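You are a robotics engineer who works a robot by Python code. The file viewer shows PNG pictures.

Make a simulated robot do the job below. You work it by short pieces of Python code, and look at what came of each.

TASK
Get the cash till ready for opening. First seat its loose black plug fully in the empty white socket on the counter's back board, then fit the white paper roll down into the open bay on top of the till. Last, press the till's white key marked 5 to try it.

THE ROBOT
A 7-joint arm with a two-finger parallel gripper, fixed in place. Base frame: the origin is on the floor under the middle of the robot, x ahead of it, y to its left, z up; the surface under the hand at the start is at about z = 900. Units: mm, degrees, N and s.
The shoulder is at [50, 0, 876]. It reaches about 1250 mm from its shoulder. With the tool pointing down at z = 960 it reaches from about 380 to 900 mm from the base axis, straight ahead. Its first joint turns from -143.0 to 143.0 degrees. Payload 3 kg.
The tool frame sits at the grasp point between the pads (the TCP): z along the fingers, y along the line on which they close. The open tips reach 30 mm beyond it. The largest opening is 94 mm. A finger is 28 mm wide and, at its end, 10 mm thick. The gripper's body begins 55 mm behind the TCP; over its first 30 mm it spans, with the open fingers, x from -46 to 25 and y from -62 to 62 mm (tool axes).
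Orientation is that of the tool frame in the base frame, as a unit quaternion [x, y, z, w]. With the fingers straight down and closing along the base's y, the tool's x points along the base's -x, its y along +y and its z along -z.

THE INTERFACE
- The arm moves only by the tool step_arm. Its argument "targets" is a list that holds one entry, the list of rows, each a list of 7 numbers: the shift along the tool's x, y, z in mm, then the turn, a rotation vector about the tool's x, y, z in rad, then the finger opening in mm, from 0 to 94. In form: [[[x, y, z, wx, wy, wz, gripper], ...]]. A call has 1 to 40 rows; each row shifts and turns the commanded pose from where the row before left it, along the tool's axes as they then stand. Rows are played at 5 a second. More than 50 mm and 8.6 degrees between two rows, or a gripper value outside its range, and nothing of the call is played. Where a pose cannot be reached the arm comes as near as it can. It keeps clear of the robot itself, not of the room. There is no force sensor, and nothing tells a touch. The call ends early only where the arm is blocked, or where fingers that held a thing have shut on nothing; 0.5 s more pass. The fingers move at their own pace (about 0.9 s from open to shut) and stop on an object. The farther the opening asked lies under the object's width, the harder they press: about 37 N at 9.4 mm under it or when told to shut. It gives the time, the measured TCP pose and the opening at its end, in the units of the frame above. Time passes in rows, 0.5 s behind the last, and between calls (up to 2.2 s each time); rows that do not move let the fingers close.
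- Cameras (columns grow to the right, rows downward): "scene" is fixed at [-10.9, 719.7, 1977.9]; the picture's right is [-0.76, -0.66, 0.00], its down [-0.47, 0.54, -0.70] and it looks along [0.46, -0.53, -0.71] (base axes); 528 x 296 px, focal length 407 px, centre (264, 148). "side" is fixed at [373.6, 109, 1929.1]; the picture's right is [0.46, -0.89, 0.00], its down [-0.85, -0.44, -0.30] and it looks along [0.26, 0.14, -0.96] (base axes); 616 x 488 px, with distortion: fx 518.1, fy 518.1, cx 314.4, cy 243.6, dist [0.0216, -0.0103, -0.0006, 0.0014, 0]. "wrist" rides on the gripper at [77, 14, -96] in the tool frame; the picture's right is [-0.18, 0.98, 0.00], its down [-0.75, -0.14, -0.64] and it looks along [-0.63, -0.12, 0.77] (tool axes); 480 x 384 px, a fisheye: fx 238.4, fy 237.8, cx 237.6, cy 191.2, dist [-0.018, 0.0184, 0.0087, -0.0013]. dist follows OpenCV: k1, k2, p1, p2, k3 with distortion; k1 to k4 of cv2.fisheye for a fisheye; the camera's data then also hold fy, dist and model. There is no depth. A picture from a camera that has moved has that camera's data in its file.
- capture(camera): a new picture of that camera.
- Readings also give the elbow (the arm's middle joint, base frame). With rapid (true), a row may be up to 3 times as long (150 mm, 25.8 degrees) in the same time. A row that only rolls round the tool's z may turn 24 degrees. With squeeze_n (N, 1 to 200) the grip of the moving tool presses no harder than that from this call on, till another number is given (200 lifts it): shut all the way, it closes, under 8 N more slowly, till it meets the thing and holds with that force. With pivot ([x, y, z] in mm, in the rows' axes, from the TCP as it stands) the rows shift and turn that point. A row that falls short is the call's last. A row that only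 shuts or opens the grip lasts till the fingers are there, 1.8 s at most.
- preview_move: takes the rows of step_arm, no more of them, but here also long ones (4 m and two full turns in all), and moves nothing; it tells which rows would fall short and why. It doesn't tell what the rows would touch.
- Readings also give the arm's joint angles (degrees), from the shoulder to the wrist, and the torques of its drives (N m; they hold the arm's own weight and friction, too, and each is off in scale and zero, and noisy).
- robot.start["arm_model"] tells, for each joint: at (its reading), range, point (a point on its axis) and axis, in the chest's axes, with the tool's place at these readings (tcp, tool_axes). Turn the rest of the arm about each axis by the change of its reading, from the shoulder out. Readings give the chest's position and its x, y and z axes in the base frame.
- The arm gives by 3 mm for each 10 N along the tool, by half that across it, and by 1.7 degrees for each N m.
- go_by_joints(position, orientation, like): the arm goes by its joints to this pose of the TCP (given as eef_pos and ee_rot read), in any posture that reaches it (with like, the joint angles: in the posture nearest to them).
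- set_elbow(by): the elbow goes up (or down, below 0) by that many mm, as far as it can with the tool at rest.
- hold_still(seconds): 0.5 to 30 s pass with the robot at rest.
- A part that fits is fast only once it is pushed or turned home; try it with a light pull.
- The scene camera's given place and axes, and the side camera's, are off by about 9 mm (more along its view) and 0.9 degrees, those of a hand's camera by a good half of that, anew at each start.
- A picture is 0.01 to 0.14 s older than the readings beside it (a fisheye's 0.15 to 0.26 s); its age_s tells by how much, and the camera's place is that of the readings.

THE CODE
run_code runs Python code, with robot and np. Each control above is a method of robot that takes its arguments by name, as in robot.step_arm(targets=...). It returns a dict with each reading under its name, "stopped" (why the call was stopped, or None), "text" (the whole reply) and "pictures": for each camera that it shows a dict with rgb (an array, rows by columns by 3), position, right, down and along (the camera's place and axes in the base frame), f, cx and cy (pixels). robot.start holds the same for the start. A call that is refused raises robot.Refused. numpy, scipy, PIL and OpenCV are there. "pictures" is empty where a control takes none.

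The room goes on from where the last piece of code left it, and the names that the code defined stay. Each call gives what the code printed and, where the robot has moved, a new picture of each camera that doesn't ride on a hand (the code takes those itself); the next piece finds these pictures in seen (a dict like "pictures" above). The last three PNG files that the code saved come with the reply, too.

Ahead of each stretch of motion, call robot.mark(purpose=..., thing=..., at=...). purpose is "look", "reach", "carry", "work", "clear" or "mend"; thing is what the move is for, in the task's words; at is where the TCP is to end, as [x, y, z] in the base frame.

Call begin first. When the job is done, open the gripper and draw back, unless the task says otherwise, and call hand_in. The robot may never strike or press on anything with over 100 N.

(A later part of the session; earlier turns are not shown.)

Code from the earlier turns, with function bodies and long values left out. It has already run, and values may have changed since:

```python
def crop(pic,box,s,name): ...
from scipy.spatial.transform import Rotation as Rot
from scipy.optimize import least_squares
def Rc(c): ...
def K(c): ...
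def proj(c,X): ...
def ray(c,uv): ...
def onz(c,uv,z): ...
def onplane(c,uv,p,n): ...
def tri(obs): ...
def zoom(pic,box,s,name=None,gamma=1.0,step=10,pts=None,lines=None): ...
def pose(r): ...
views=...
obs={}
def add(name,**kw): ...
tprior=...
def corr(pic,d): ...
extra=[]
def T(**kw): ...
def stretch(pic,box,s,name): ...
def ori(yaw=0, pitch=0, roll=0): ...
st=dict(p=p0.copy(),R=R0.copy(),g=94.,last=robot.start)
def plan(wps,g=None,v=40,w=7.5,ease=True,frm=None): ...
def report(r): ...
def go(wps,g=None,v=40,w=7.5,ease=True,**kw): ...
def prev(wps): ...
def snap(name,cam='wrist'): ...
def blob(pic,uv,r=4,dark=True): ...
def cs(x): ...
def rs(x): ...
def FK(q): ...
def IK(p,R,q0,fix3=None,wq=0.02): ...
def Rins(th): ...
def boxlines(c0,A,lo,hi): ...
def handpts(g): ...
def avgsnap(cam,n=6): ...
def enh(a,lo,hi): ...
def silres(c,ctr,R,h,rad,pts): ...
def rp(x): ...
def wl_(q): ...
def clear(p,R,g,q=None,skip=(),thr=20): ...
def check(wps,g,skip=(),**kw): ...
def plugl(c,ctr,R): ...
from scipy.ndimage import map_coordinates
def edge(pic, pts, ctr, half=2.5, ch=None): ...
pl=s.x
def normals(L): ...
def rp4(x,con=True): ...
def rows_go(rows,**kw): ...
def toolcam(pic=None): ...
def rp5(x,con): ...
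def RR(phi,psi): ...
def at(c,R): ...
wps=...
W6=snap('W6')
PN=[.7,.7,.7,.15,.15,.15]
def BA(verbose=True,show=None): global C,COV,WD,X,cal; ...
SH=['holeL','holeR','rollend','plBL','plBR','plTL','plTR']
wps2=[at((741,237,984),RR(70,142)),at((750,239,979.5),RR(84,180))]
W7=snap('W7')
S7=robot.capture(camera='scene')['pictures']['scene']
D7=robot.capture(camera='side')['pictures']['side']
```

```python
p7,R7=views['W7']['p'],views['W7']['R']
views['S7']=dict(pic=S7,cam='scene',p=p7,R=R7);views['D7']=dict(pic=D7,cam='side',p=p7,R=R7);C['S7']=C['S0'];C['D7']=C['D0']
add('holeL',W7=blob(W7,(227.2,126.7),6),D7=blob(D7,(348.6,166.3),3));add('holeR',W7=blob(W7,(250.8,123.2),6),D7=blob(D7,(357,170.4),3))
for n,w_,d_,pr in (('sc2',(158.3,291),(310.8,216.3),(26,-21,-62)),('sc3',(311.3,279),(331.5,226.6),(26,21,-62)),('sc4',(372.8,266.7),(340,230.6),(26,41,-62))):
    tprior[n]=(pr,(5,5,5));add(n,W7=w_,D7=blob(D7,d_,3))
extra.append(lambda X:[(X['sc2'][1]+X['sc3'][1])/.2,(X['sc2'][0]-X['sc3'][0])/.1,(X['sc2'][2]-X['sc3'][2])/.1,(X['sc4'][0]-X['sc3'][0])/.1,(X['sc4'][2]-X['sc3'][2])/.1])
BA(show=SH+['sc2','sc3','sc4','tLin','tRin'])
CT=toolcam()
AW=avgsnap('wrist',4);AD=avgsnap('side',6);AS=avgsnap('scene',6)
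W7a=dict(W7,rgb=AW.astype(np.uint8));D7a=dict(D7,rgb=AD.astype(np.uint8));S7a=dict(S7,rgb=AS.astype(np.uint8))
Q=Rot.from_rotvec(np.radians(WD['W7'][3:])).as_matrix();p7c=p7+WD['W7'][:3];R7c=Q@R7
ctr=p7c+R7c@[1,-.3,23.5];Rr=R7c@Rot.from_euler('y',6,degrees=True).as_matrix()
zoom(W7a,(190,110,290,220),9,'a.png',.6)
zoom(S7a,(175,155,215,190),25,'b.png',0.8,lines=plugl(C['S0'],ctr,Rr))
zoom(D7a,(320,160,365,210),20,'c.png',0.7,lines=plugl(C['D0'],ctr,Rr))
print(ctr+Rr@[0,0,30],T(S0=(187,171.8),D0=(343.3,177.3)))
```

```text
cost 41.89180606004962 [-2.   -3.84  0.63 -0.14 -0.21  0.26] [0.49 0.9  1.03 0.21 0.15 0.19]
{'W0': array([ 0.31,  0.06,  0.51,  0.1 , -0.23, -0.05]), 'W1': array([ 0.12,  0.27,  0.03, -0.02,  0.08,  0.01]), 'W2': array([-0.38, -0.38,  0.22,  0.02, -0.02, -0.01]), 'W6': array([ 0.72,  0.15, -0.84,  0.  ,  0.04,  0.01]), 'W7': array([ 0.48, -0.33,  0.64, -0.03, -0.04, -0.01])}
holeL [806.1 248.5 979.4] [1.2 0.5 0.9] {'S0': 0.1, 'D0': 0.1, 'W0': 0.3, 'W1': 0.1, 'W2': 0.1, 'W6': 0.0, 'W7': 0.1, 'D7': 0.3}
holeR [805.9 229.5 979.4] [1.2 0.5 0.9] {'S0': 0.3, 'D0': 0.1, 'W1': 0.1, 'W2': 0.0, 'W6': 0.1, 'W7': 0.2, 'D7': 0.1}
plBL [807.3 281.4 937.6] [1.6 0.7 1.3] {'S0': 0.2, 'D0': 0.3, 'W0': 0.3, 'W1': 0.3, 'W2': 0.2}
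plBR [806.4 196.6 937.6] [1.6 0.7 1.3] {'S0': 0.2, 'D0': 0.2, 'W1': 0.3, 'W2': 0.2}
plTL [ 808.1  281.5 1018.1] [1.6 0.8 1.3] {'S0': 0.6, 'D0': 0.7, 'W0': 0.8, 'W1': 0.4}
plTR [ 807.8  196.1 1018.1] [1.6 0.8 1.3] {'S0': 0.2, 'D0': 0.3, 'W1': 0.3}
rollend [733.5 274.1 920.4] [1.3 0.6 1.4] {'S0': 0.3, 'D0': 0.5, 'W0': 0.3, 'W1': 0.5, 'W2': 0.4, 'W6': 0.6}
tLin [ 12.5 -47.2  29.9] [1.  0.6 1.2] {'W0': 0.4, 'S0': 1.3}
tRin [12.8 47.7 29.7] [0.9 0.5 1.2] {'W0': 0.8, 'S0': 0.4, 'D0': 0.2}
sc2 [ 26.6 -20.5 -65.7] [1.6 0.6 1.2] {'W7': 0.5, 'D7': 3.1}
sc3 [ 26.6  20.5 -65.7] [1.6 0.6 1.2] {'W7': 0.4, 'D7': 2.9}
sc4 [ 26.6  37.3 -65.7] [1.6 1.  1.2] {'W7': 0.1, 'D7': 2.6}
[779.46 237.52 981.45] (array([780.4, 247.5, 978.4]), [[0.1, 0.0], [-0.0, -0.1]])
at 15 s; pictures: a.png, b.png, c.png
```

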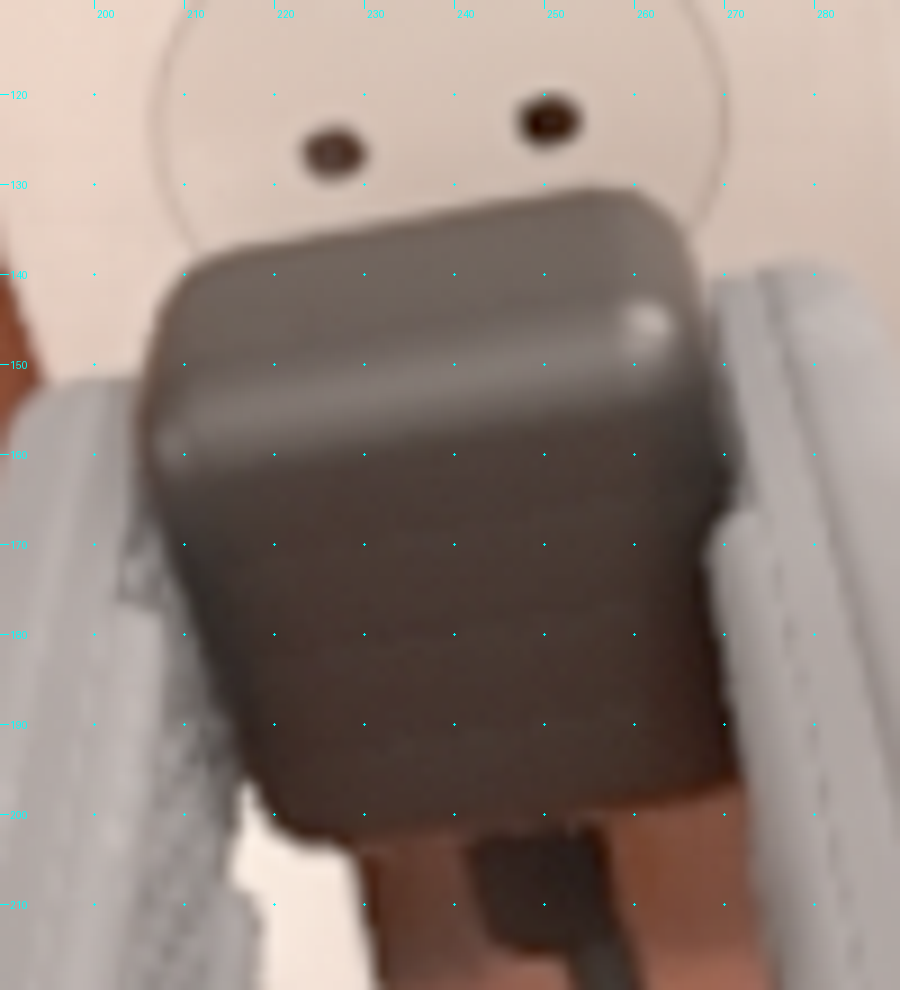

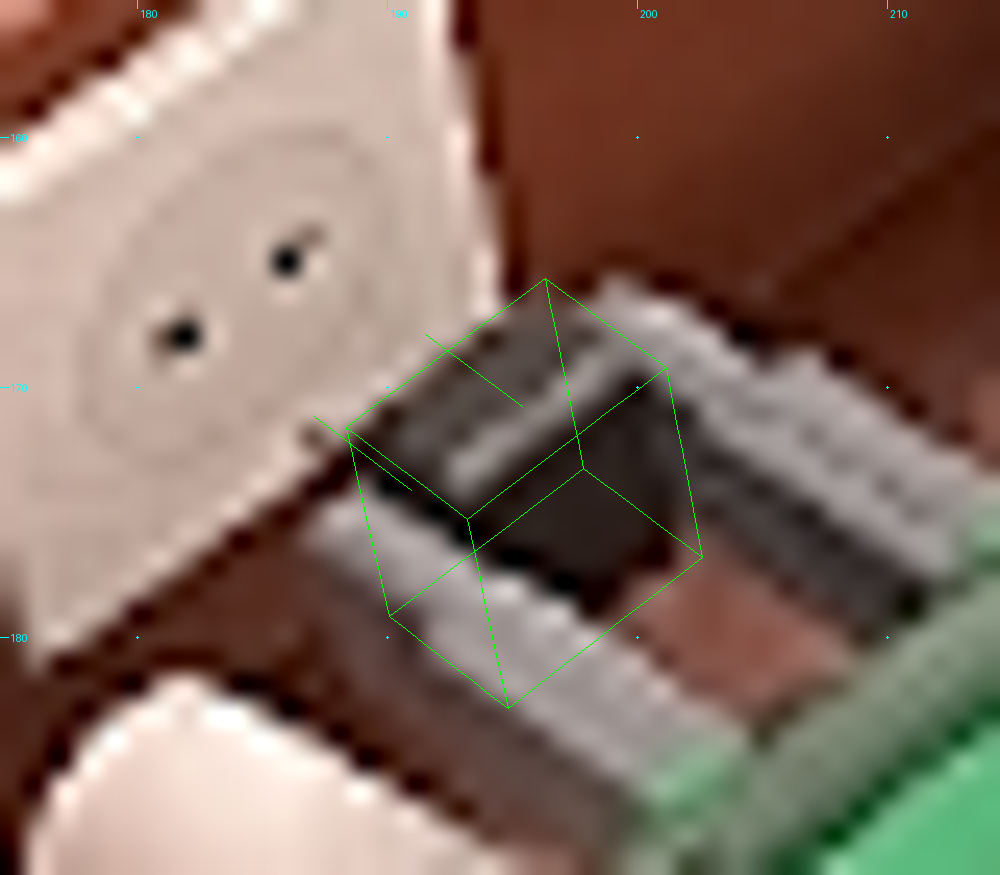

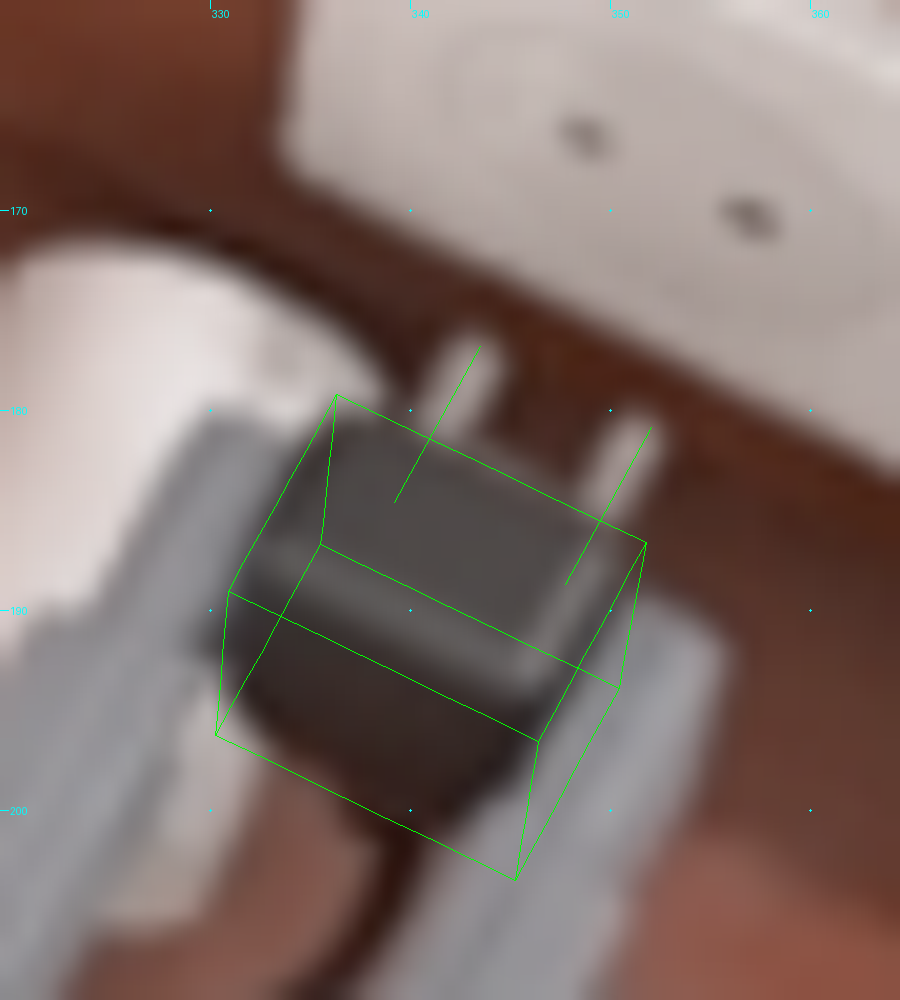

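```python
for n in('sc2','sc3','sc4'):
    print(obs[n]['D7'],proj(C['D7'],p7+R7@X[n]),[R7.T@(onplane(C['D7'],obs[n]['D7'],p7+R7[:,0]*x,R7[:,0])-p7) for x in (23,26)])
    d=ray(CT,obs[n]['W7']);print('   ',[CT['position']+d*(x-CT['position'][0])/d[0] for x in(20,23,26)])
g=35.1
Lf=sum([boxlines(np.zeros(3),np.diag([1,s_,1]),(-12.8,g/2,-55),(12.8,g/2+9.5,30)) for s_ in(1,-1)],[])+boxlines(np.zeros(3),np.eye(3),(-25,-50,-110),(25,50,-55))
zoom(D7a,(285,170,365,260),11,'a.png',0.8,lines=[proj(C['D7'],p7+l@R7.T) for l in Lf])
zoom(S7a,(180,155,240,210),17,'b.png',0.8,lines=[proj(C['S7'],p7+l@R7.T) for l in Lf])
zoom(W7a,(70,110,430,384),3,'c.png',0.8,step=50,lines=[proj(CT,l) for l in Lf])
```

```text
(309.32, 220.17) [[311.32 217.86]] [array([ 23.  , -22.26, -70.2 ]), array([ 26.  , -21.74, -71.47])]
    [array([ 20.  , -22.87, -62.47]), array([ 23.  , -21.05, -63.98]), array([ 26.  , -19.24, -65.48])]
(330.77, 230.36) [[330.79 227.48]] [array([ 23.  ,  22.67, -69.43]), array([ 26.  ,  23.04, -70.7 ])]
    [array([ 20.  ,  22.62, -62.5 ]), array([ 23.  ,  22.17, -64.01]), array([ 26.  ,  21.72, -65.51])]
(337.29, 233.58) [[338.79 231.44]] [array([ 23.  ,  36.34, -69.42]), array([ 26.  ,  36.66, -70.7 ])]
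    [array([ 20.  ,  41.26, -62.59]), array([ 23.  ,  39.88, -64.09]), array([ 26.  ,  38.5 , -65.59])]
at 15 s; pictures: a.png, b.png, c.png
```

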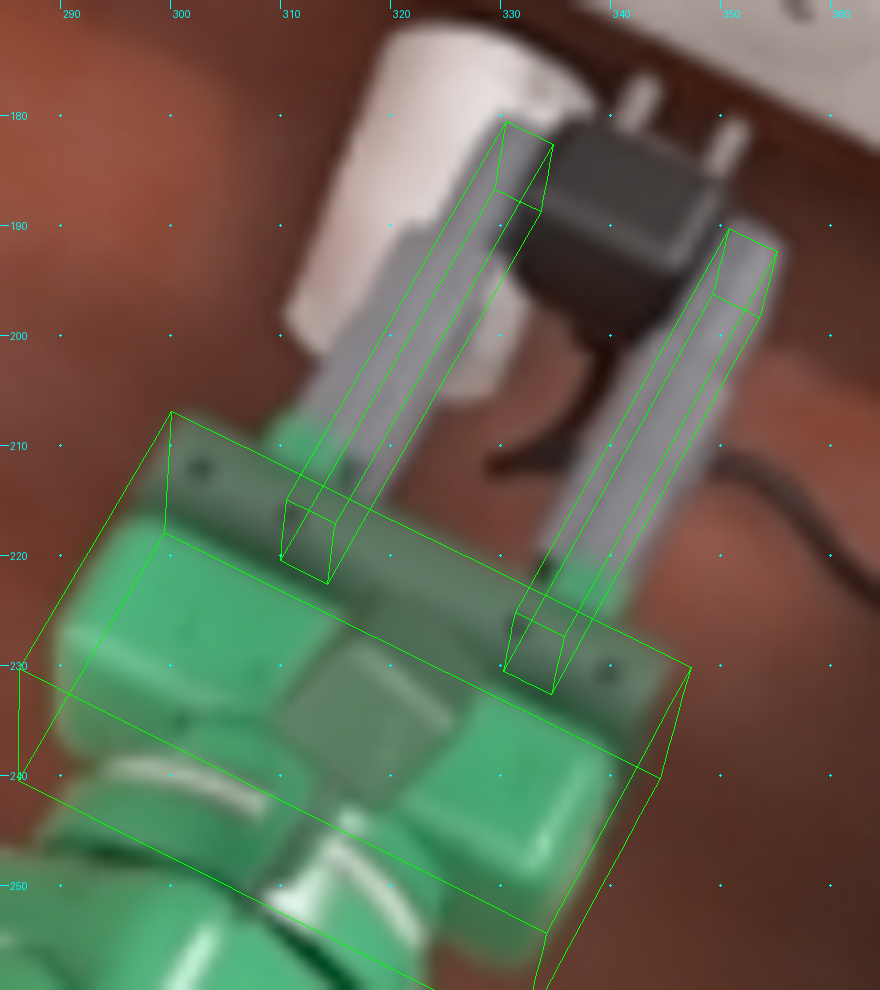

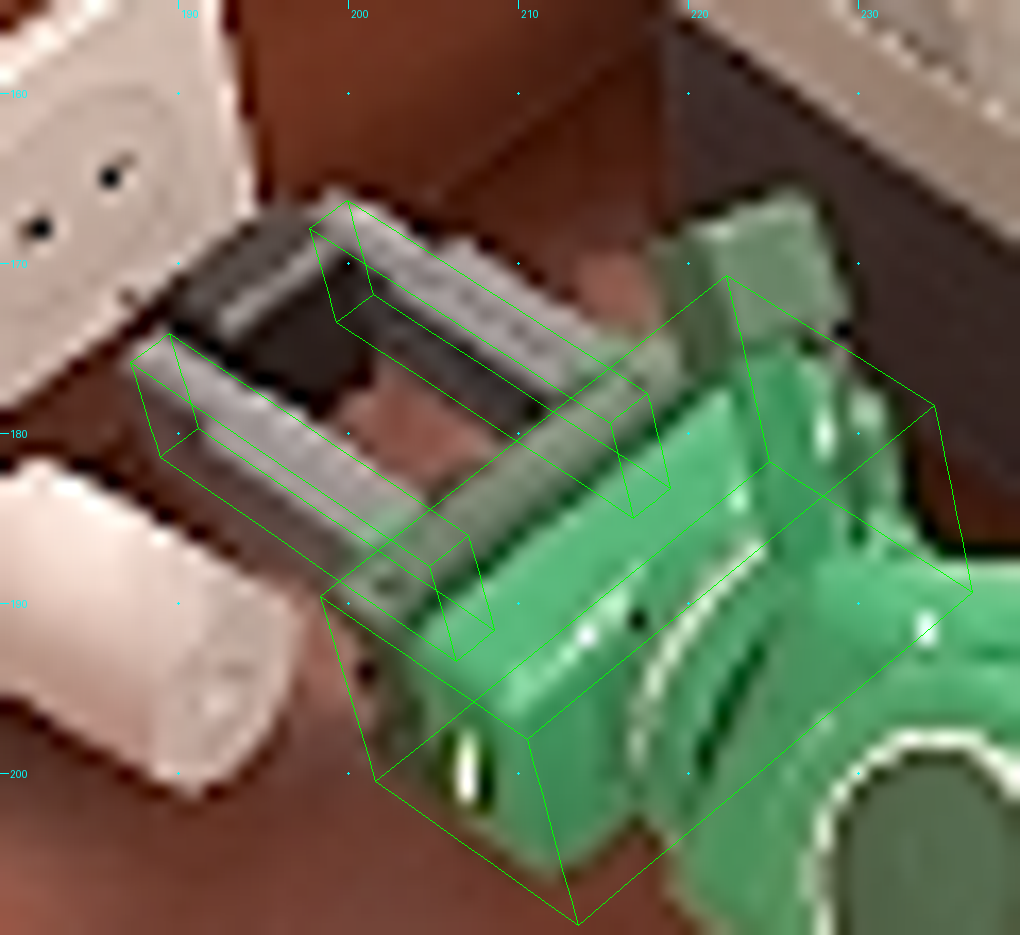

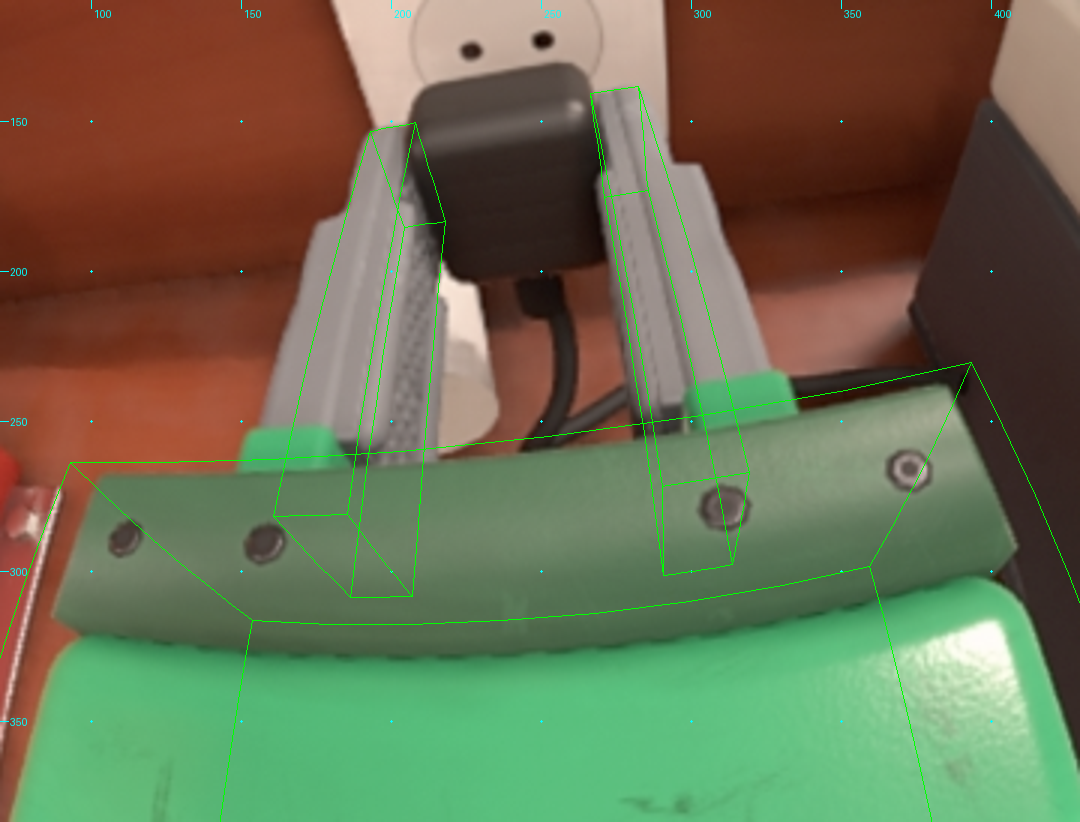

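```python
for n,w_,d_,pr in (('sc1',(111.3,289.2),(302.6,212.1),(23,-40,-63)),('sc2',(158.1,291),(310.8,216.3),(23,-22,-63)),('sc3',(311.3,279),(331.5,226.6),(23,22,-63)),('sc4',(372.8,266.5),(339.9,230.6),(23,40,-63))):
    tprior[n]=(pr,(5,5,5));add(n,W7=w_,D7=d_)
extra.append(lambda X:[(X['sc1'][1]+X['sc4'][1])/.2,(X['sc1'][0]-X['sc3'][0])/.1,(X['sc1'][2]-X['sc3'][2])/.1,(X['plBL'][0]-X['plTL'][0])/.7,(X['plBR'][0]-X['plTR'][0])/.7])
BA(show=SH+['sc1','sc2','sc3','sc4','tLin','tRin'])
CT=toolcam()
Q=Rot.from_rotvec(np.radians(WD['W7'][3:])).as_matrix();p7c=p7+WD['W7'][:3];R7c=Q@R7
sil7=np.array([(205,156),(205.6,151),(207.2,144.5),(210,139.8),(215,137.2),(226,135.2),(238,133.2),(250,131),(256,130.4),(261.5,131.8),(265.5,136),(267.6,142),(270,196),(264,198.3),(259,199.3),(239,202),(232,203),(226,203.3),(221.5,202.3),(218.5,198.5)])
pinD=[((343.6,176.4),(341.6,180.6)),((351.8,180.5),(349.7,184.8))]
def rj(x):
    h=x[6:9];rad=x[9];r=[rp(x[:12])]
    c=x[12:15];Rr=Rot.from_rotvec(np.radians(x[15:18])).as_matrix();L=x[18];cx=x[19]
    r.append(silres(CT,c,Rr,h,rad,sil7)/.4);r.append([x[15]/1,x[17]/1,(L-19)/1,cx/.3])
    cw=p7c+R7c@c;Rw=R7c@Rr
    for y,(tip,base) in zip((-9.5,9.5),pinD):
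        a,b=proj(C['D7'],[cw+Rw@[cx,y,h[2]+L],cw+Rw@[cx,y,h[2]]]);r.append((a-tip)/.3);t=(a-b)/np.linalg.norm(a-b);r.append([((base-b)@[t[1],-t[0]])/.3])
    r.append((proj(C['S7'],cw+Rw@[cx,-9.5,h[2]+L-1.5])[0]-(187,171.8))/.5)
    r.append(silres(C['D7'],cw,Rw,h,rad,[(335.5,180),(338,180.2),(344,182.3),(347.5,184),(332,196),(335,198.3)])/.4)
    r.append(silres(C['S7'],cw,Rw,h,rad,[(190.5,170.3),(193,168.2),(201.3,175.8),(199.3,177.7)])/.5)
    return np.concatenate(r)
s=least_squares(rj,np.r_[pl,1,-.3,23.5,0,6,1,19,0],loss='soft_l1',f_scale=2);xj=s.x;print(s.cost,xj[:12],xj[12:],np.sqrt(np.diag(np.linalg.inv(s.jac.T@s.jac)))[12:])
cw=p7c+R7c@xj[12:15];Rin=Rot.from_rotvec(np.radians(xj[15:18])).as_matrix();Rw=R7c@Rin
print('axes',Rw.T.round(3));print('tips',[cw+Rw@[xj[19],y,xj[8]+xj[18]] for y in(-9.5,9.5)],X['holeL'],X['holeR'])
# board direction from its top edge
for uv in [(241,88.5),(400,160),(598,256)]: print(onz(C['D0'],uv,1032))
for dx in (0,25,45):
    q,e=IK(p7+[dx,0,0],R7,np.array(st['last']['joint angles']));print(q.round(0),clear(p7+[dx,0,0],R7,35,q))
```

```text
cost 30.886290727641757 [-1.71 -5.37  1.41 -0.44 -0.22  0.1 ] [0.44 0.84 0.97 0.2  0.14 0.17]
{'W0': array([ 0.13,  0.05,  0.53,  0.13, -0.19,  0.  ]), 'W1': array([-0.16,  0.2 , -0.1 , -0.  ,  0.13,  0.  ]), 'W2': array([-0.39, -0.67,  0.28,  0.  , -0.02, -0.02]), 'W6': array([ 0.22, -0.13, -0.78,  0.  ,  0.04, -0.  ]), 'W7': array([ 0.17, -0.13,  0.22, -0.02, -0.01,  0.01])}
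holeL [805.6 248.5 979.3] [1.1 0.5 0.9] {'S0': 0.1, 'D0': 0.1, 'W0': 0.2, 'W1': 0.1, 'W2': 0.1, 'W6': 0.0, 'W7': 0.1, 'D7': 0.3}
holeR [805.4 229.6 979.3] [1.1 0.5 0.9] {'S0': 0.2, 'D0': 0.1, 'W1': 0.1, 'W2': 0.0, 'W6': 0.1, 'W7': 0.1, 'D7': 0.0}
plBL [807.  281.2 937.5] [1.4 0.7 1.2] {'S0': 0.2, 'D0': 0.2, 'W0': 0.3, 'W1': 0.3, 'W2': 0.2}
plBR [806.7 196.6 937.5] [1.4 0.7 1.2] {'S0': 0.1, 'D0': 0.3, 'W1': 0.3, 'W2': 0.2}
plTL [ 807.   281.5 1018.3] [1.4 0.8 1.1] {'S0': 0.6, 'D0': 0.6, 'W0': 0.8, 'W1': 0.5}
plTR [ 806.9  196.4 1018.2] [1.4 0.7 1.1] {'S0': 0.2, 'D0': 0.4, 'W1': 0.3}
rollend [733.6 273.8 920.1] [1.2 0.5 1.4] {'S0': 0.2, 'D0': 0.5, 'W0': 0.2, 'W1': 0.4, 'W2': 0.3, 'W6': 0.4}
tLin [ 12.6 -46.9  30.4] [0.9 0.6 1.2] {'W0': 0.1, 'S0': 1.2}
tRin [13.5 47.6 30. ] [0.9 0.5 1.2] {'W0': 0.7, 'S0': 0.5, 'D0': 0.1}
sc2 [ 25.3 -21.2 -63.4] [1.3 0.5 1. ] {'W7': 0.2, 'D7': 0.7}
sc3 [ 25.3  21.2 -63.4] [1.3 0.5 1. ] {'W7': 0.2, 'D7': 0.1}
sc4 [ 25.3  38.7 -63.4] [1.3 0.8 1. ] {'W7': 0.4, 'D7': 0.1}
sc1 [ 25.3 -38.7 -63.4] [1.3 0.9 1. ] {'W7': 0.3, 'D7': 0.7}
40.52295233008887 [717.41 225.01 928.43  48.37  18.27  -2.    19.    17.16  11.81   4.93  14.89  12.85] [ 1.17  0.37 24.29  0.96  2.55  0.28 19.33  0.06] [0.28 0.12 0.42 0.5  1.57 0.44 0.63 0.3 ]
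axes [[ 0.06 -0.    1.  ]
 [ 0.02 -1.   -0.  ]
 [ 1.    0.02 -0.06]]
tips [array([780.86, 247.08, 979.31]), array([781.23, 228.08, 979.25])] [805.57 248.46 979.32] [805.39 229.61 979.31]
[ 830.77  505.37 1032.  ]
[ 839.31  160.49 1032.  ]
[ 834.84 -233.98 1032.  ]
[-34.  12.  29.  34.  -2. -30. 135.] {'wrist-till': 13.1}
[-36.  12.  30.  33.  -2. -28. 135.] {'wrist-till': 13.8}
[-38.  12.  30.  31.  -2. -27. 135.] {'fing-board': 14.2, 'fing-plate': 4.2, 'wrist-till': 14.8}
at 15 s; pictures: none, as the robot has not moved
```

```python
tipT=xj[12:15]+Rin@[0,0,xj[8]+xj[18]];print(tipT)
def movetip(d,rv=(0,0,0),**kw):
    t=st['p']+st['R']@tipT+np.array(d,float);Rn=Rot.from_rotvec(np.radians(rv)).as_matrix()@st['R']
    return go([(t-Rn@tipT,Rn)],**kw)
# reference edges of the plate (3D, on the plane of its face) from this view
nx=np.array([1.,0,0]);HC=(X['holeL']+X['holeR'])/2
def circ(pic,c,angs,R_=24.8):
    g=pic['rgb'].astype(float).mean(2);out=[]
    for a in np.radians(angs):
        rr=np.arange(R_-2.5,R_+2.5,.05);prof=0
        for da in(-.04,0,.04):
            q=proj(c,HC+np.c_[0*rr,rr*np.sin(a+da),rr*np.cos(a+da)]);prof=prof+map_coordinates(g,[q[:,1],q[:,0]],order=3)
        prof=prof-np.linspace(prof[0],prof[-1],len(rr));w=np.clip(-prof-.5*(-prof).max(),0,None);r_=(w*rr).sum()/w.sum()
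        out.append(proj(c,HC+[0,r_*np.sin(a),r_*np.cos(a)])[0])
    return np.array(out)
e7=circ(W7a,C['W7'],np.arange(-115,116,10));P7=np.array([onplane(C['W7'],u,HC,nx) for u in e7])
s=least_squares(lambda x:np.hypot(P7[:,1]-x[0],P7[:,2]-x[1])-x[2],[239,979,25]);print(s.x,np.abs(s.fun).max(),HC);CIR=s.x
robot.mark(purpose='carry',thing='black plug',at=(st['p']+[20,1.4,0]).tolist())
r=movetip((20,1.4,0),(0,-2.3,-.4),v=10,g=0)
W8=snap('W8');W8a=dict(W8,rgb=avgsnap('wrist',4).astype(np.uint8));D8a=dict(D7,rgb=avgsnap('side',5).astype(np.uint8));S8a=dict(S7,rgb=avgsnap('scene',5).astype(np.uint8))
def rel(name,pic,angs=np.arange(-55,56,10)):
    p,R=views[name]['p'],views[name]['R'];e=circ(pic,C[name],angs,CIR[2]);Pq=np.array([onplane(C[name],u,HC,nx) for u in e])
    s=least_squares(lambda x:np.hypot(Pq[:,1]-x[0],Pq[:,2]-x[1])-CIR[2],[239,979]);print('circle shift',s.x-CIR[:2],np.abs(s.fun).max(),'tip-hole',p+R@tipT-HC-np.r_[0,s.x-CIR[:2]])
    return e
e8=rel('W8',W8a)
p,R=pose(r)
zoom(W8a,(160,55,310,215),6,'a.png',.8,pts=e8)
zoom(S8a,(170,150,210,185),25,'b.png',0.8,pts=proj(C['S0'],[X['holeL'],X['holeR']]))
zoom(D8a,(328,152,373,197),22,'c.png',0.8,pts=proj(C['D0'],[X['holeL'],X['holeR']]))
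```

```text
[ 2.56 -0.15 55.4 ]
[239.   979.31  24.5 ] 0.7984078583652838 [805.48 239.04 979.31]
t 16.3 stop None pos [746.1 241.1 980.6] err [0.05 0.31 0.82] rot err [-0.18  0.19  0.08] open 35.1
 q [-36.5, 12.2, 29.8, 33.0, -3.5, -29.6, 135.6] tq [-0.03, -21.86, -5.22, -0.63, -1.64, -0.05, 0.02]
circle shift [1.73 0.19] 0.1611686112009778 tip-hole [-3.94  0.17 -0.1 ]
at 16 s; pictures: scene, side, a.png, b.png, c.png
```

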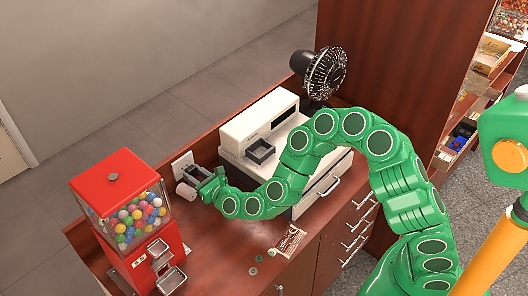

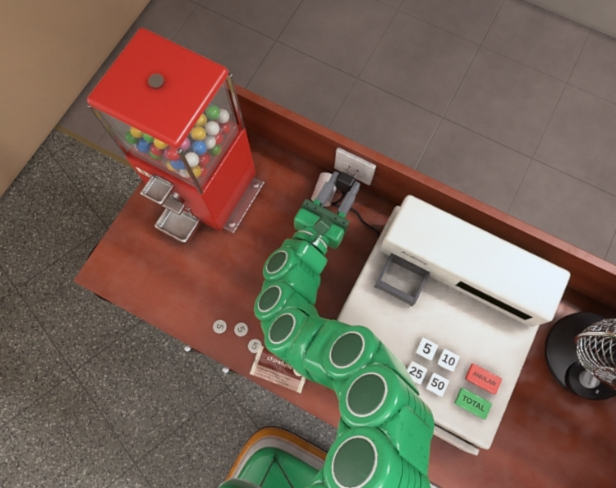

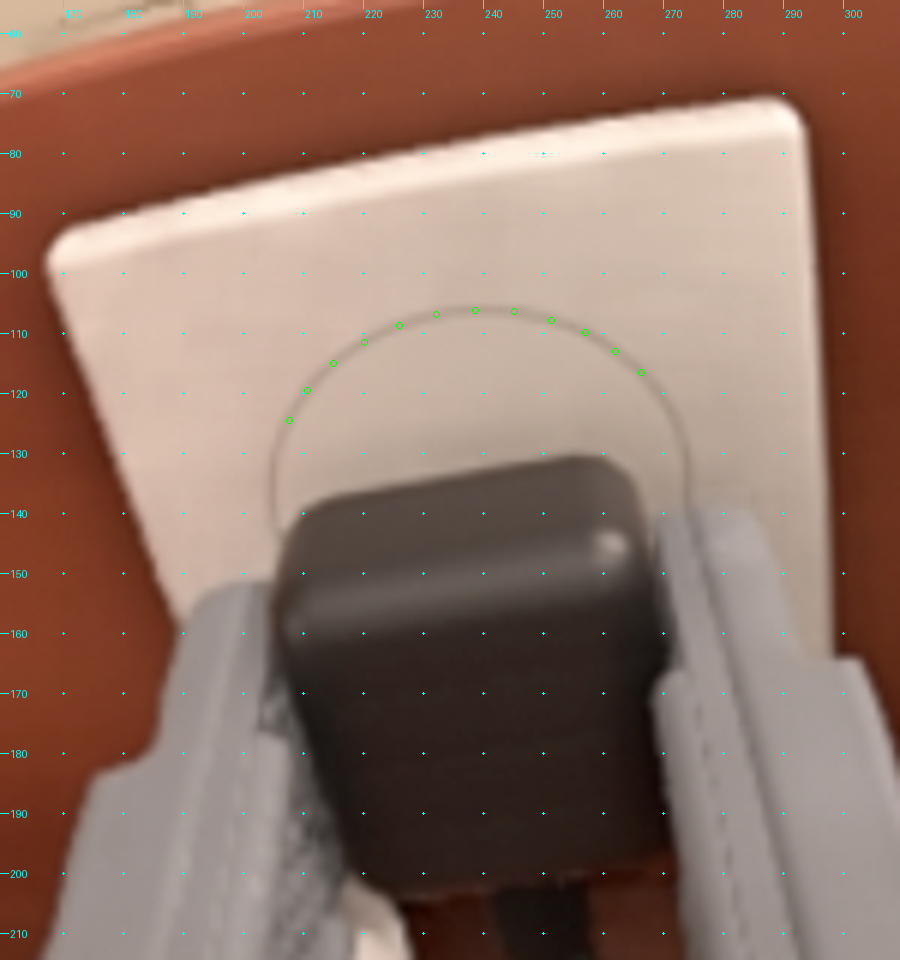

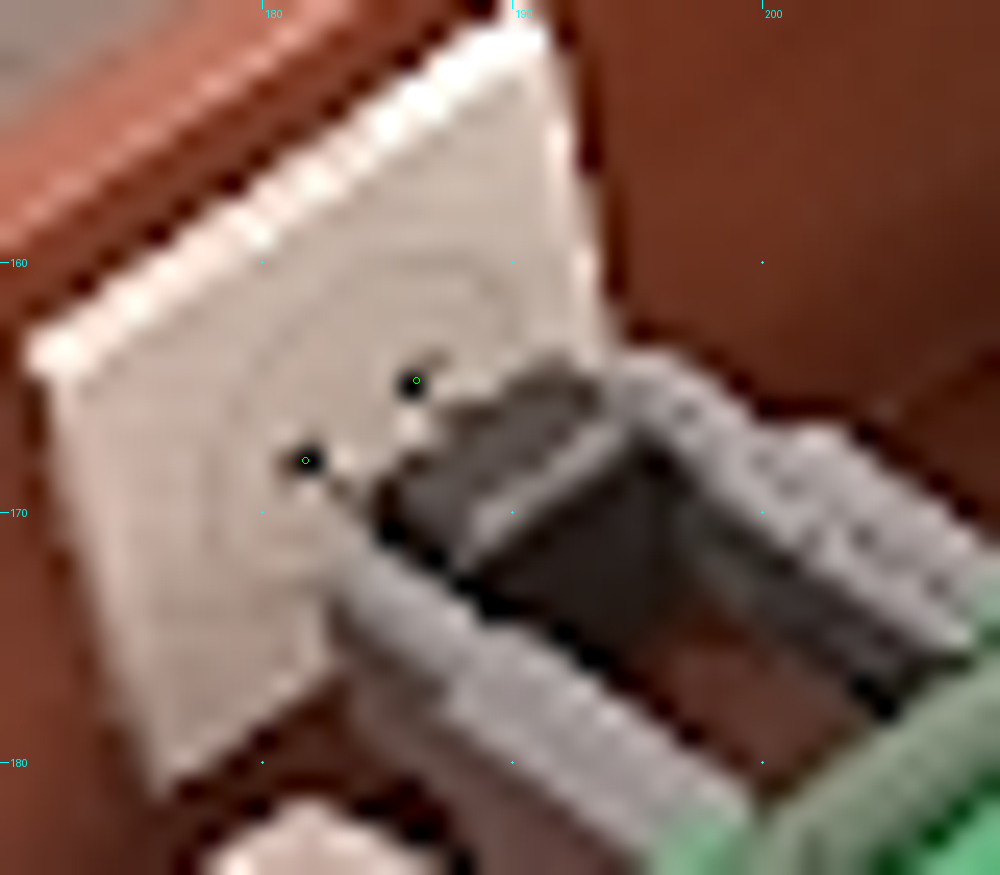

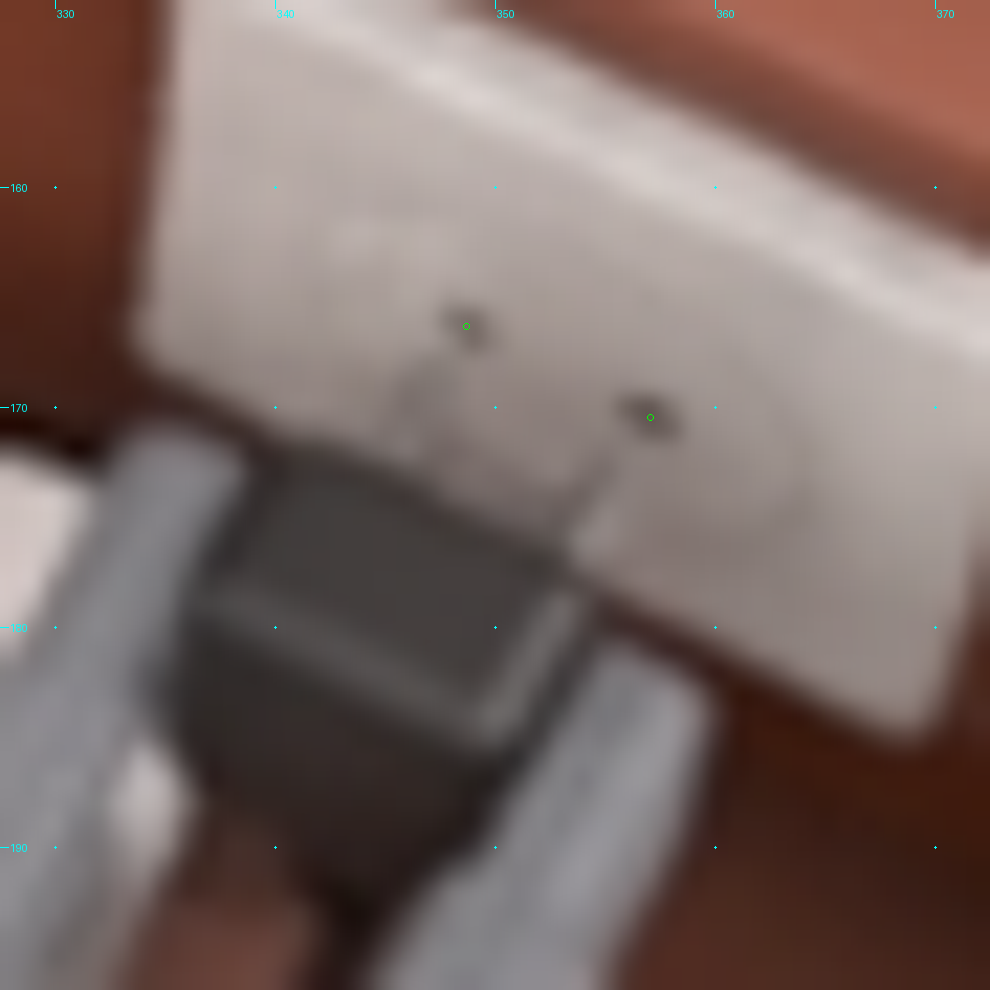

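```python
def Jac(q):
    p,R,_=FK(q);J=np.zeros((6,7))
    for i in range(7):
        d=np.array(q,float);d[i]+=1e-3;a,B,_=FK(d);J[:3,i]=(a-p)/np.radians(1e-3)/1000;J[3:,i]=Rot.from_matrix(B@R.T).as_rotvec()/np.radians(1e-3)
    return J
r8=st['last']
def force(r,r0):
    J=Jac(r['joint angles'])[:3]/np.array([1,3,2,4,1,3,1]);dt=np.array(r['joint torques'])-r0['joint torques'];return np.linalg.lstsq(J.T,dt,rcond=None)[0]
robot.mark(purpose='work',thing='black plug',at=(st['p']+[24,0,0]).tolist())
r=movetip((11,0,0),v=4,g=0);print('F',force(r,r8))
W9=snap('W9');e9=rel('W9',W9,np.arange(-50,51,10))
D9a=dict(D7,rgb=avgsnap('side',3).astype(np.uint8))
zoom(W9,(160,55,310,215),6,'a.png',.8,pts=np.r_[e9,sil7])
zoom(D9a,(328,152,373,197),22,'c.png',0.8,pts=proj(C['D0'],[X['holeL'],X['holeR']]))
```

```text
t 17.3 stop None pos [756.  240.4 980.5] err [-1.05 -0.39  0.72] rot err [-0.09  0.03  0.32] open 35.1
 q [-37.1, 12.3, 30.0, 32.4, -3.9, -29.0, 135.8] tq [0.62, -17.65, -4.0, -3.21, -1.16, -0.04, -0.01]
F [15.43  3.54 -7.1 ]
circle shift [0.59 1.82] 0.10508264998275152 tip-hole [ 5.96  0.84 -1.68]
at 17 s; pictures: scene, side, a.png, c.png
```

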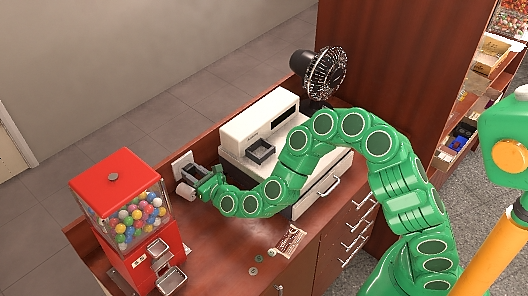

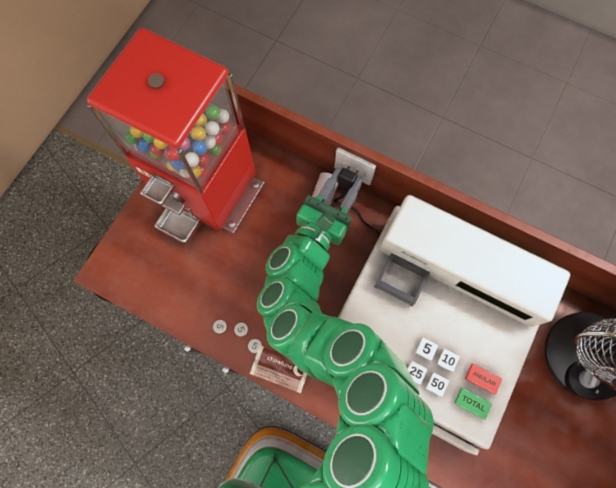

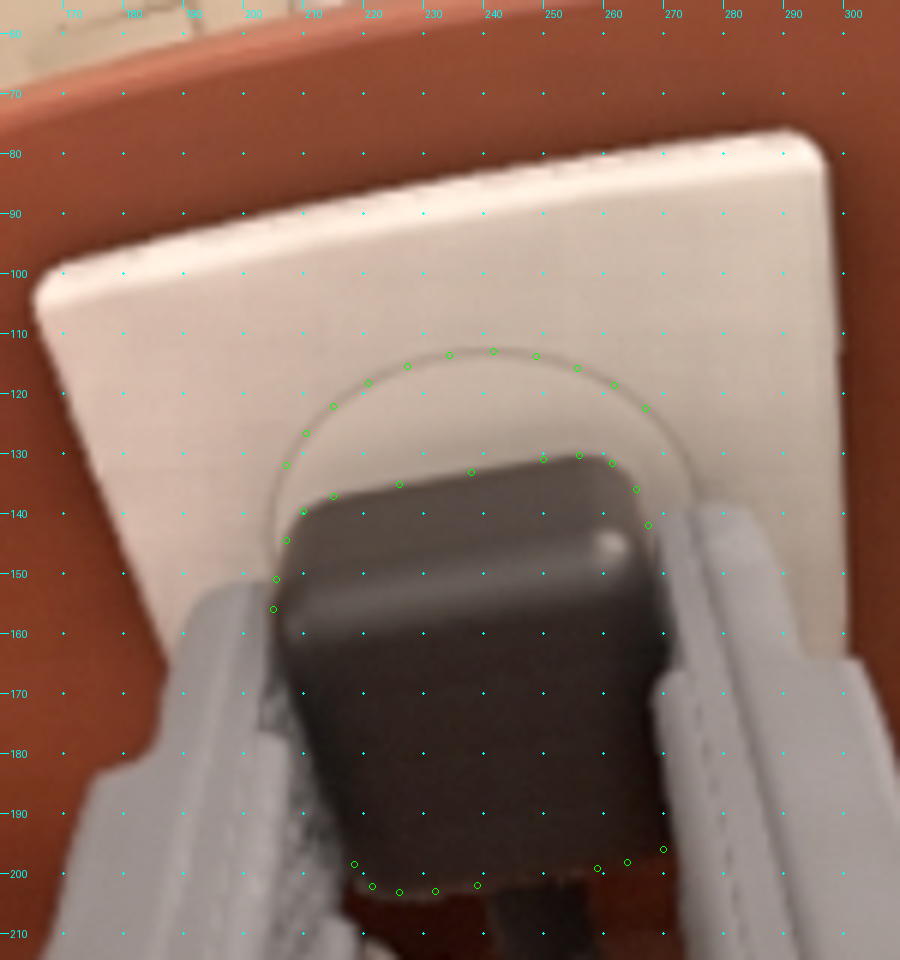

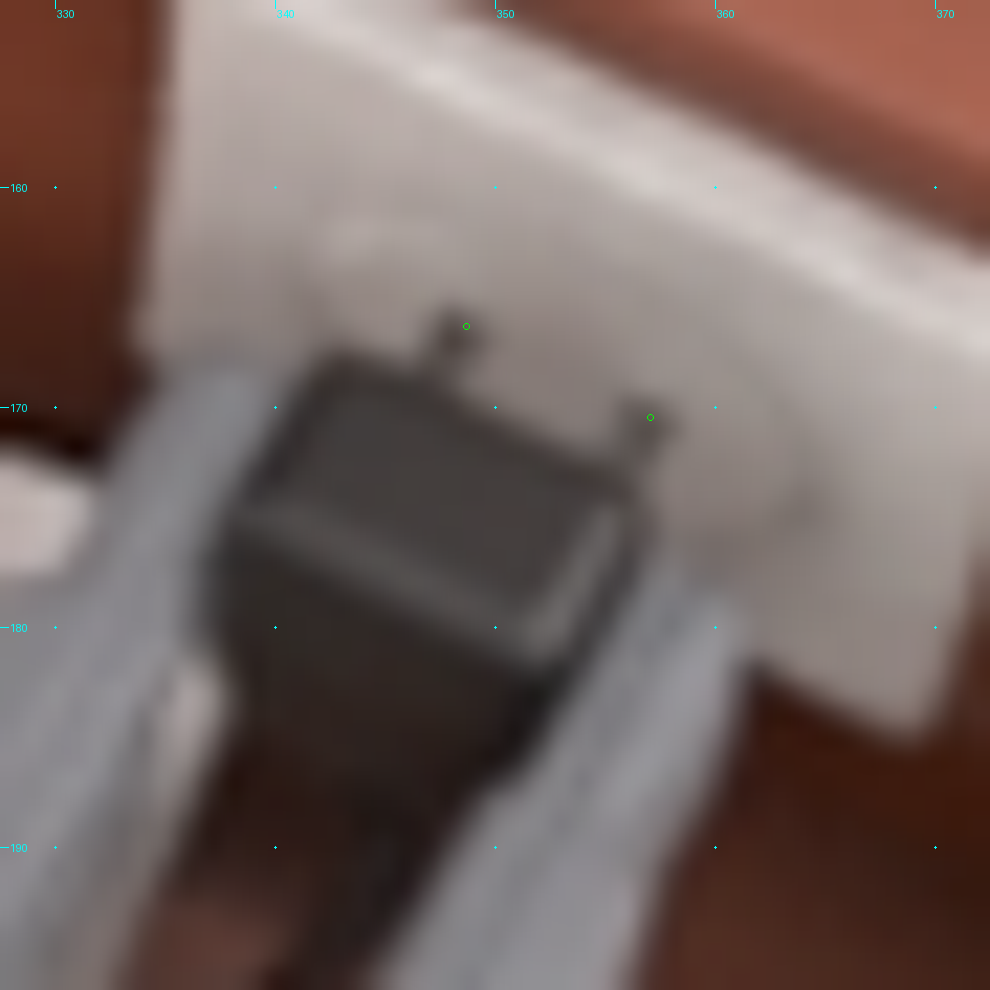

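```python
r=movetip((16,0,0),v=4,g=0);print('F',force(r,r8))
W10=snap('W10');p,R=pose(r);print(p+R@tipT-HC)
D10a=dict(D7,rgb=avgsnap('side',3).astype(np.uint8))
an=np.radians(np.arange(0,360,15));cir3=HC+np.c_[0*an,CIR[2]*np.sin(an),CIR[2]*np.cos(an)]
zoom(W10,(150,75,320,225),6,'a.png',.8,pts=np.r_[proj(C['W10'],cir3),sil7])
zoom(D10a,(328,148,373,193),22,'c.png',0.8,lines=plugl(C['D0'],HC-[xj[8],0,0],Rins(0)))
```

```text
t 18.5 stop None pos [764.7 241.2 980.1] err [-8.35  0.41  0.32] rot err [ 0.05 -0.46 -0.33] open 34.9
 q [-38.0, 12.6, 29.6, 31.8, -3.0, -28.8, 137.1] tq [1.77, -17.2, -6.49, -20.01, -1.93, 1.41, -0.15]
F [ 86.44  23.65 -14.87]
[14.67  1.61  0.21]
at 18 s; pictures: scene, side, a.png, c.png
```

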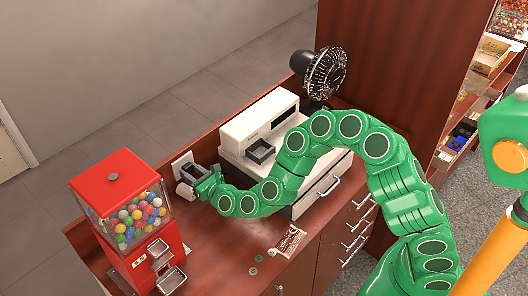

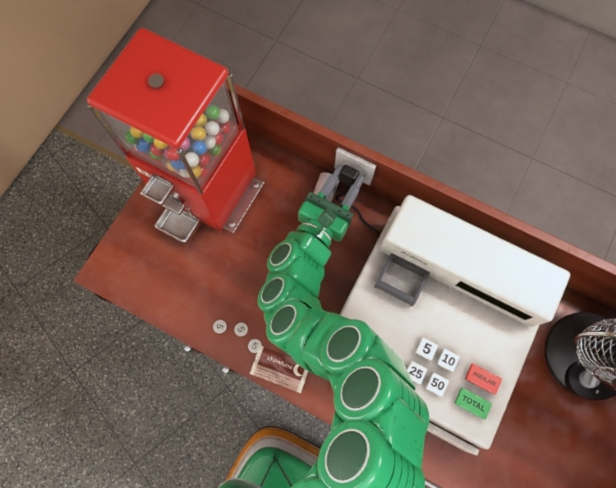

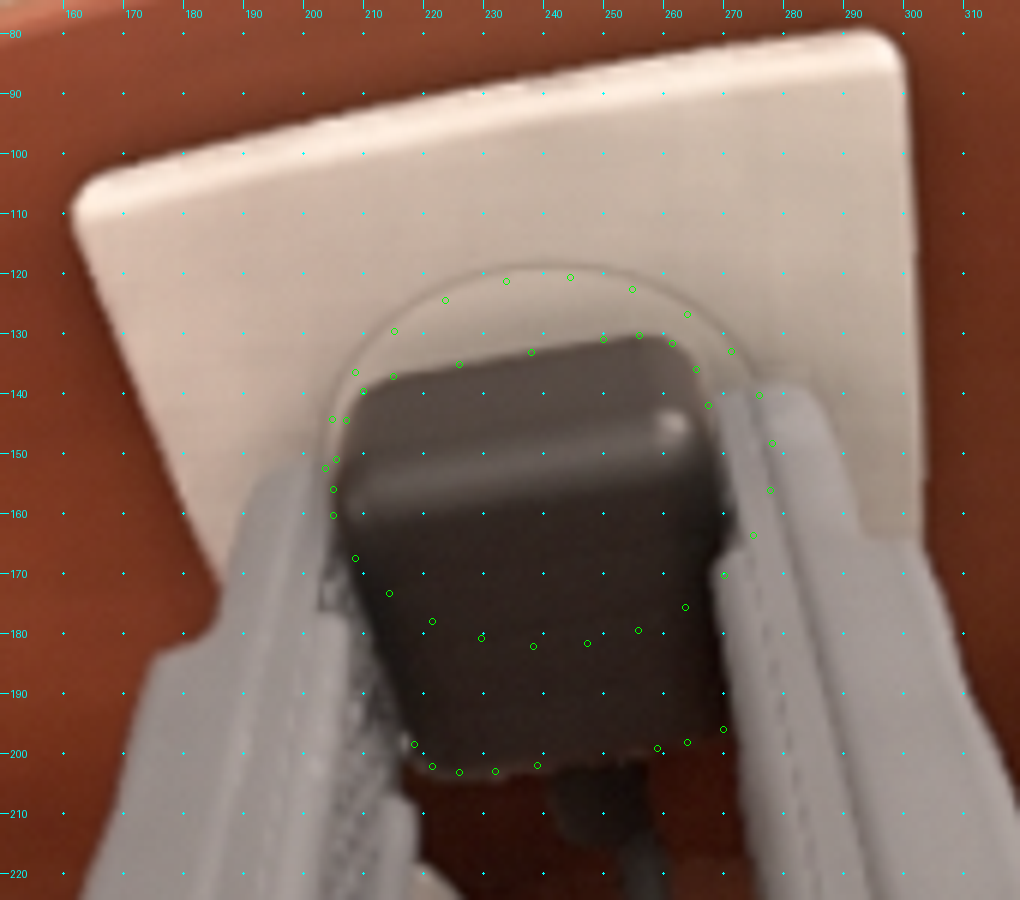

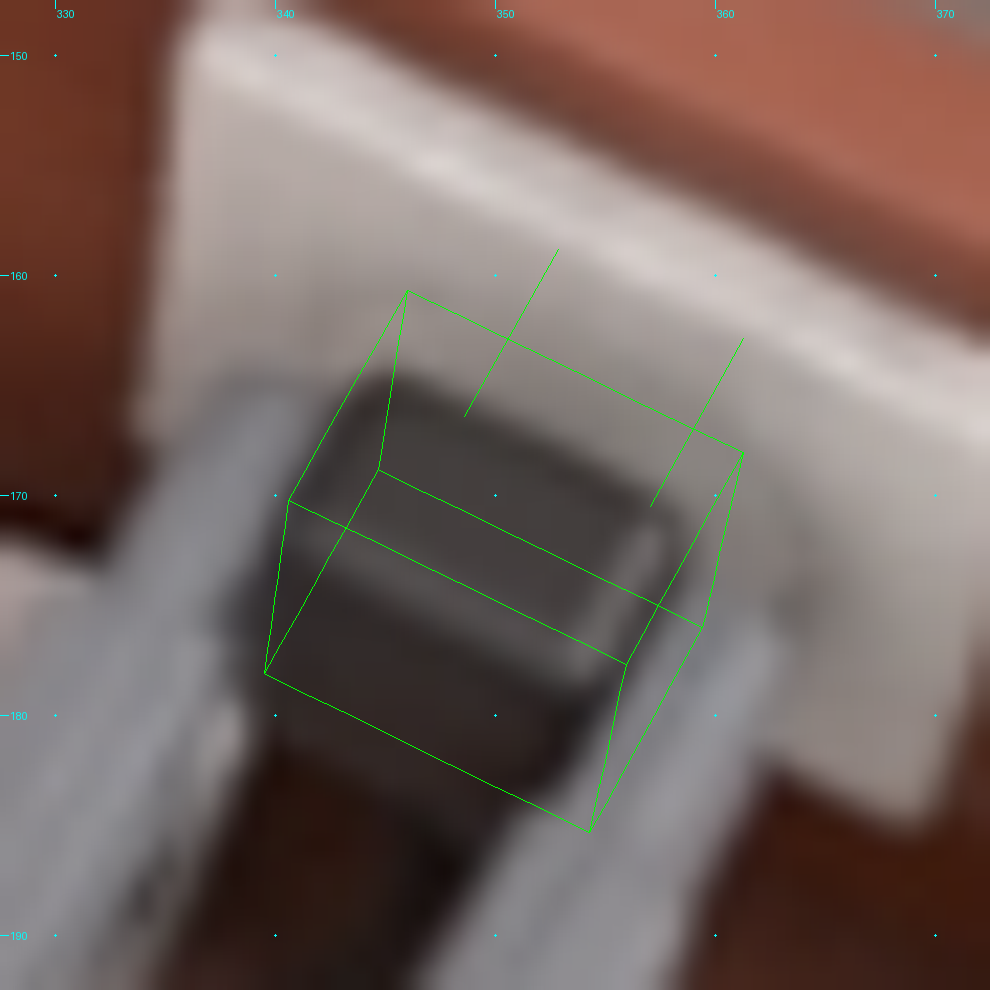

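```python
r10=st['last'];q=np.array(r10['joint angles']);p,R,J=FK(q)
for i,(a,B) in enumerate(J): print(i,a)
Jm=Jac(q)/np.array([1,3,2,4,1,3,1]);dt=np.array(r10['joint torques'])-r8['joint torques']
print(Jm.round(3));print(dt,Jm[:3].T@force(r10,r8))
w_=1/np.array([1,3,1,2,.3,.3,.1]);F=np.linalg.lstsq(Jm[:3].T*w_[:,None],dt*w_,rcond=None)[0];print(F,Jm[:3].T@F)
J2=Jac(q);F=np.linalg.lstsq(J2[:3].T*w_[:,None],dt*w_,rcond=None)[0];print(F,J2[:3].T@F)
crop(W10,(0,0,480,384),2,'a.png')
S10a=dict(S7,rgb=avgsnap('scene',3).astype(np.uint8))
zoom(S10a,(165,145,215,195),20,'b.png',0.8)
zoom(S10a,(160,110,350,250),6,'c.png',0.8,step=50)
```

```text
0 [ 50.   0. 961.]
1 [  64.06   10.99 1040.83]
2 [  91.51   32.43 1114.84]
3 [ 131.01   63.3  1179.48]
4 [ 190.24   58.29 1235.68]
5 [ 253.73   18.73 1268.77]
6 [ 334.53    6.08 1270.48]
7 [ 408.38   24.13 1240.29]
8 [ 453.11   67.47 1187.26]
9 [ 455.29  123.08 1127.32]
10 [ 457.14  170.   1076.76]
11 [ 498.4   216.65 1023.72]
12 [568.53 242.79 990.73]
13 [628.43 242.19 987.21]
[[ 0.24 -0.05 -0.   -0.34 -0.01 -0.06  0.  ]
 [-0.71 -0.04 -0.23  0.3  -0.22  0.18  0.  ]
 [ 0.   -0.69 -0.18 -0.27 -0.21 -0.18  0.  ]
 [ 0.   -0.62  0.62  0.1   0.03  0.05  1.  ]
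 [-0.    0.79  0.49  0.73  0.68  0.73 -0.01]
 [-1.    0.   -0.61  0.68 -0.73  0.68 -0.06]]
[  1.8    4.66  -1.27 -19.38  -0.29   1.46  -0.17] [  3.95   5.28  -2.74 -17.85  -3.42   1.86   0.  ]
[ 59.24  13.52 -14.72] [  4.62   6.83  -0.45 -11.81  -0.81   1.64   0.  ]
[22.85  5.18 -4.86] [  1.81   6.21  -0.63 -19.15  -0.48   1.42   0.  ]
at 18 s; pictures: a.png, b.png, c.png
```

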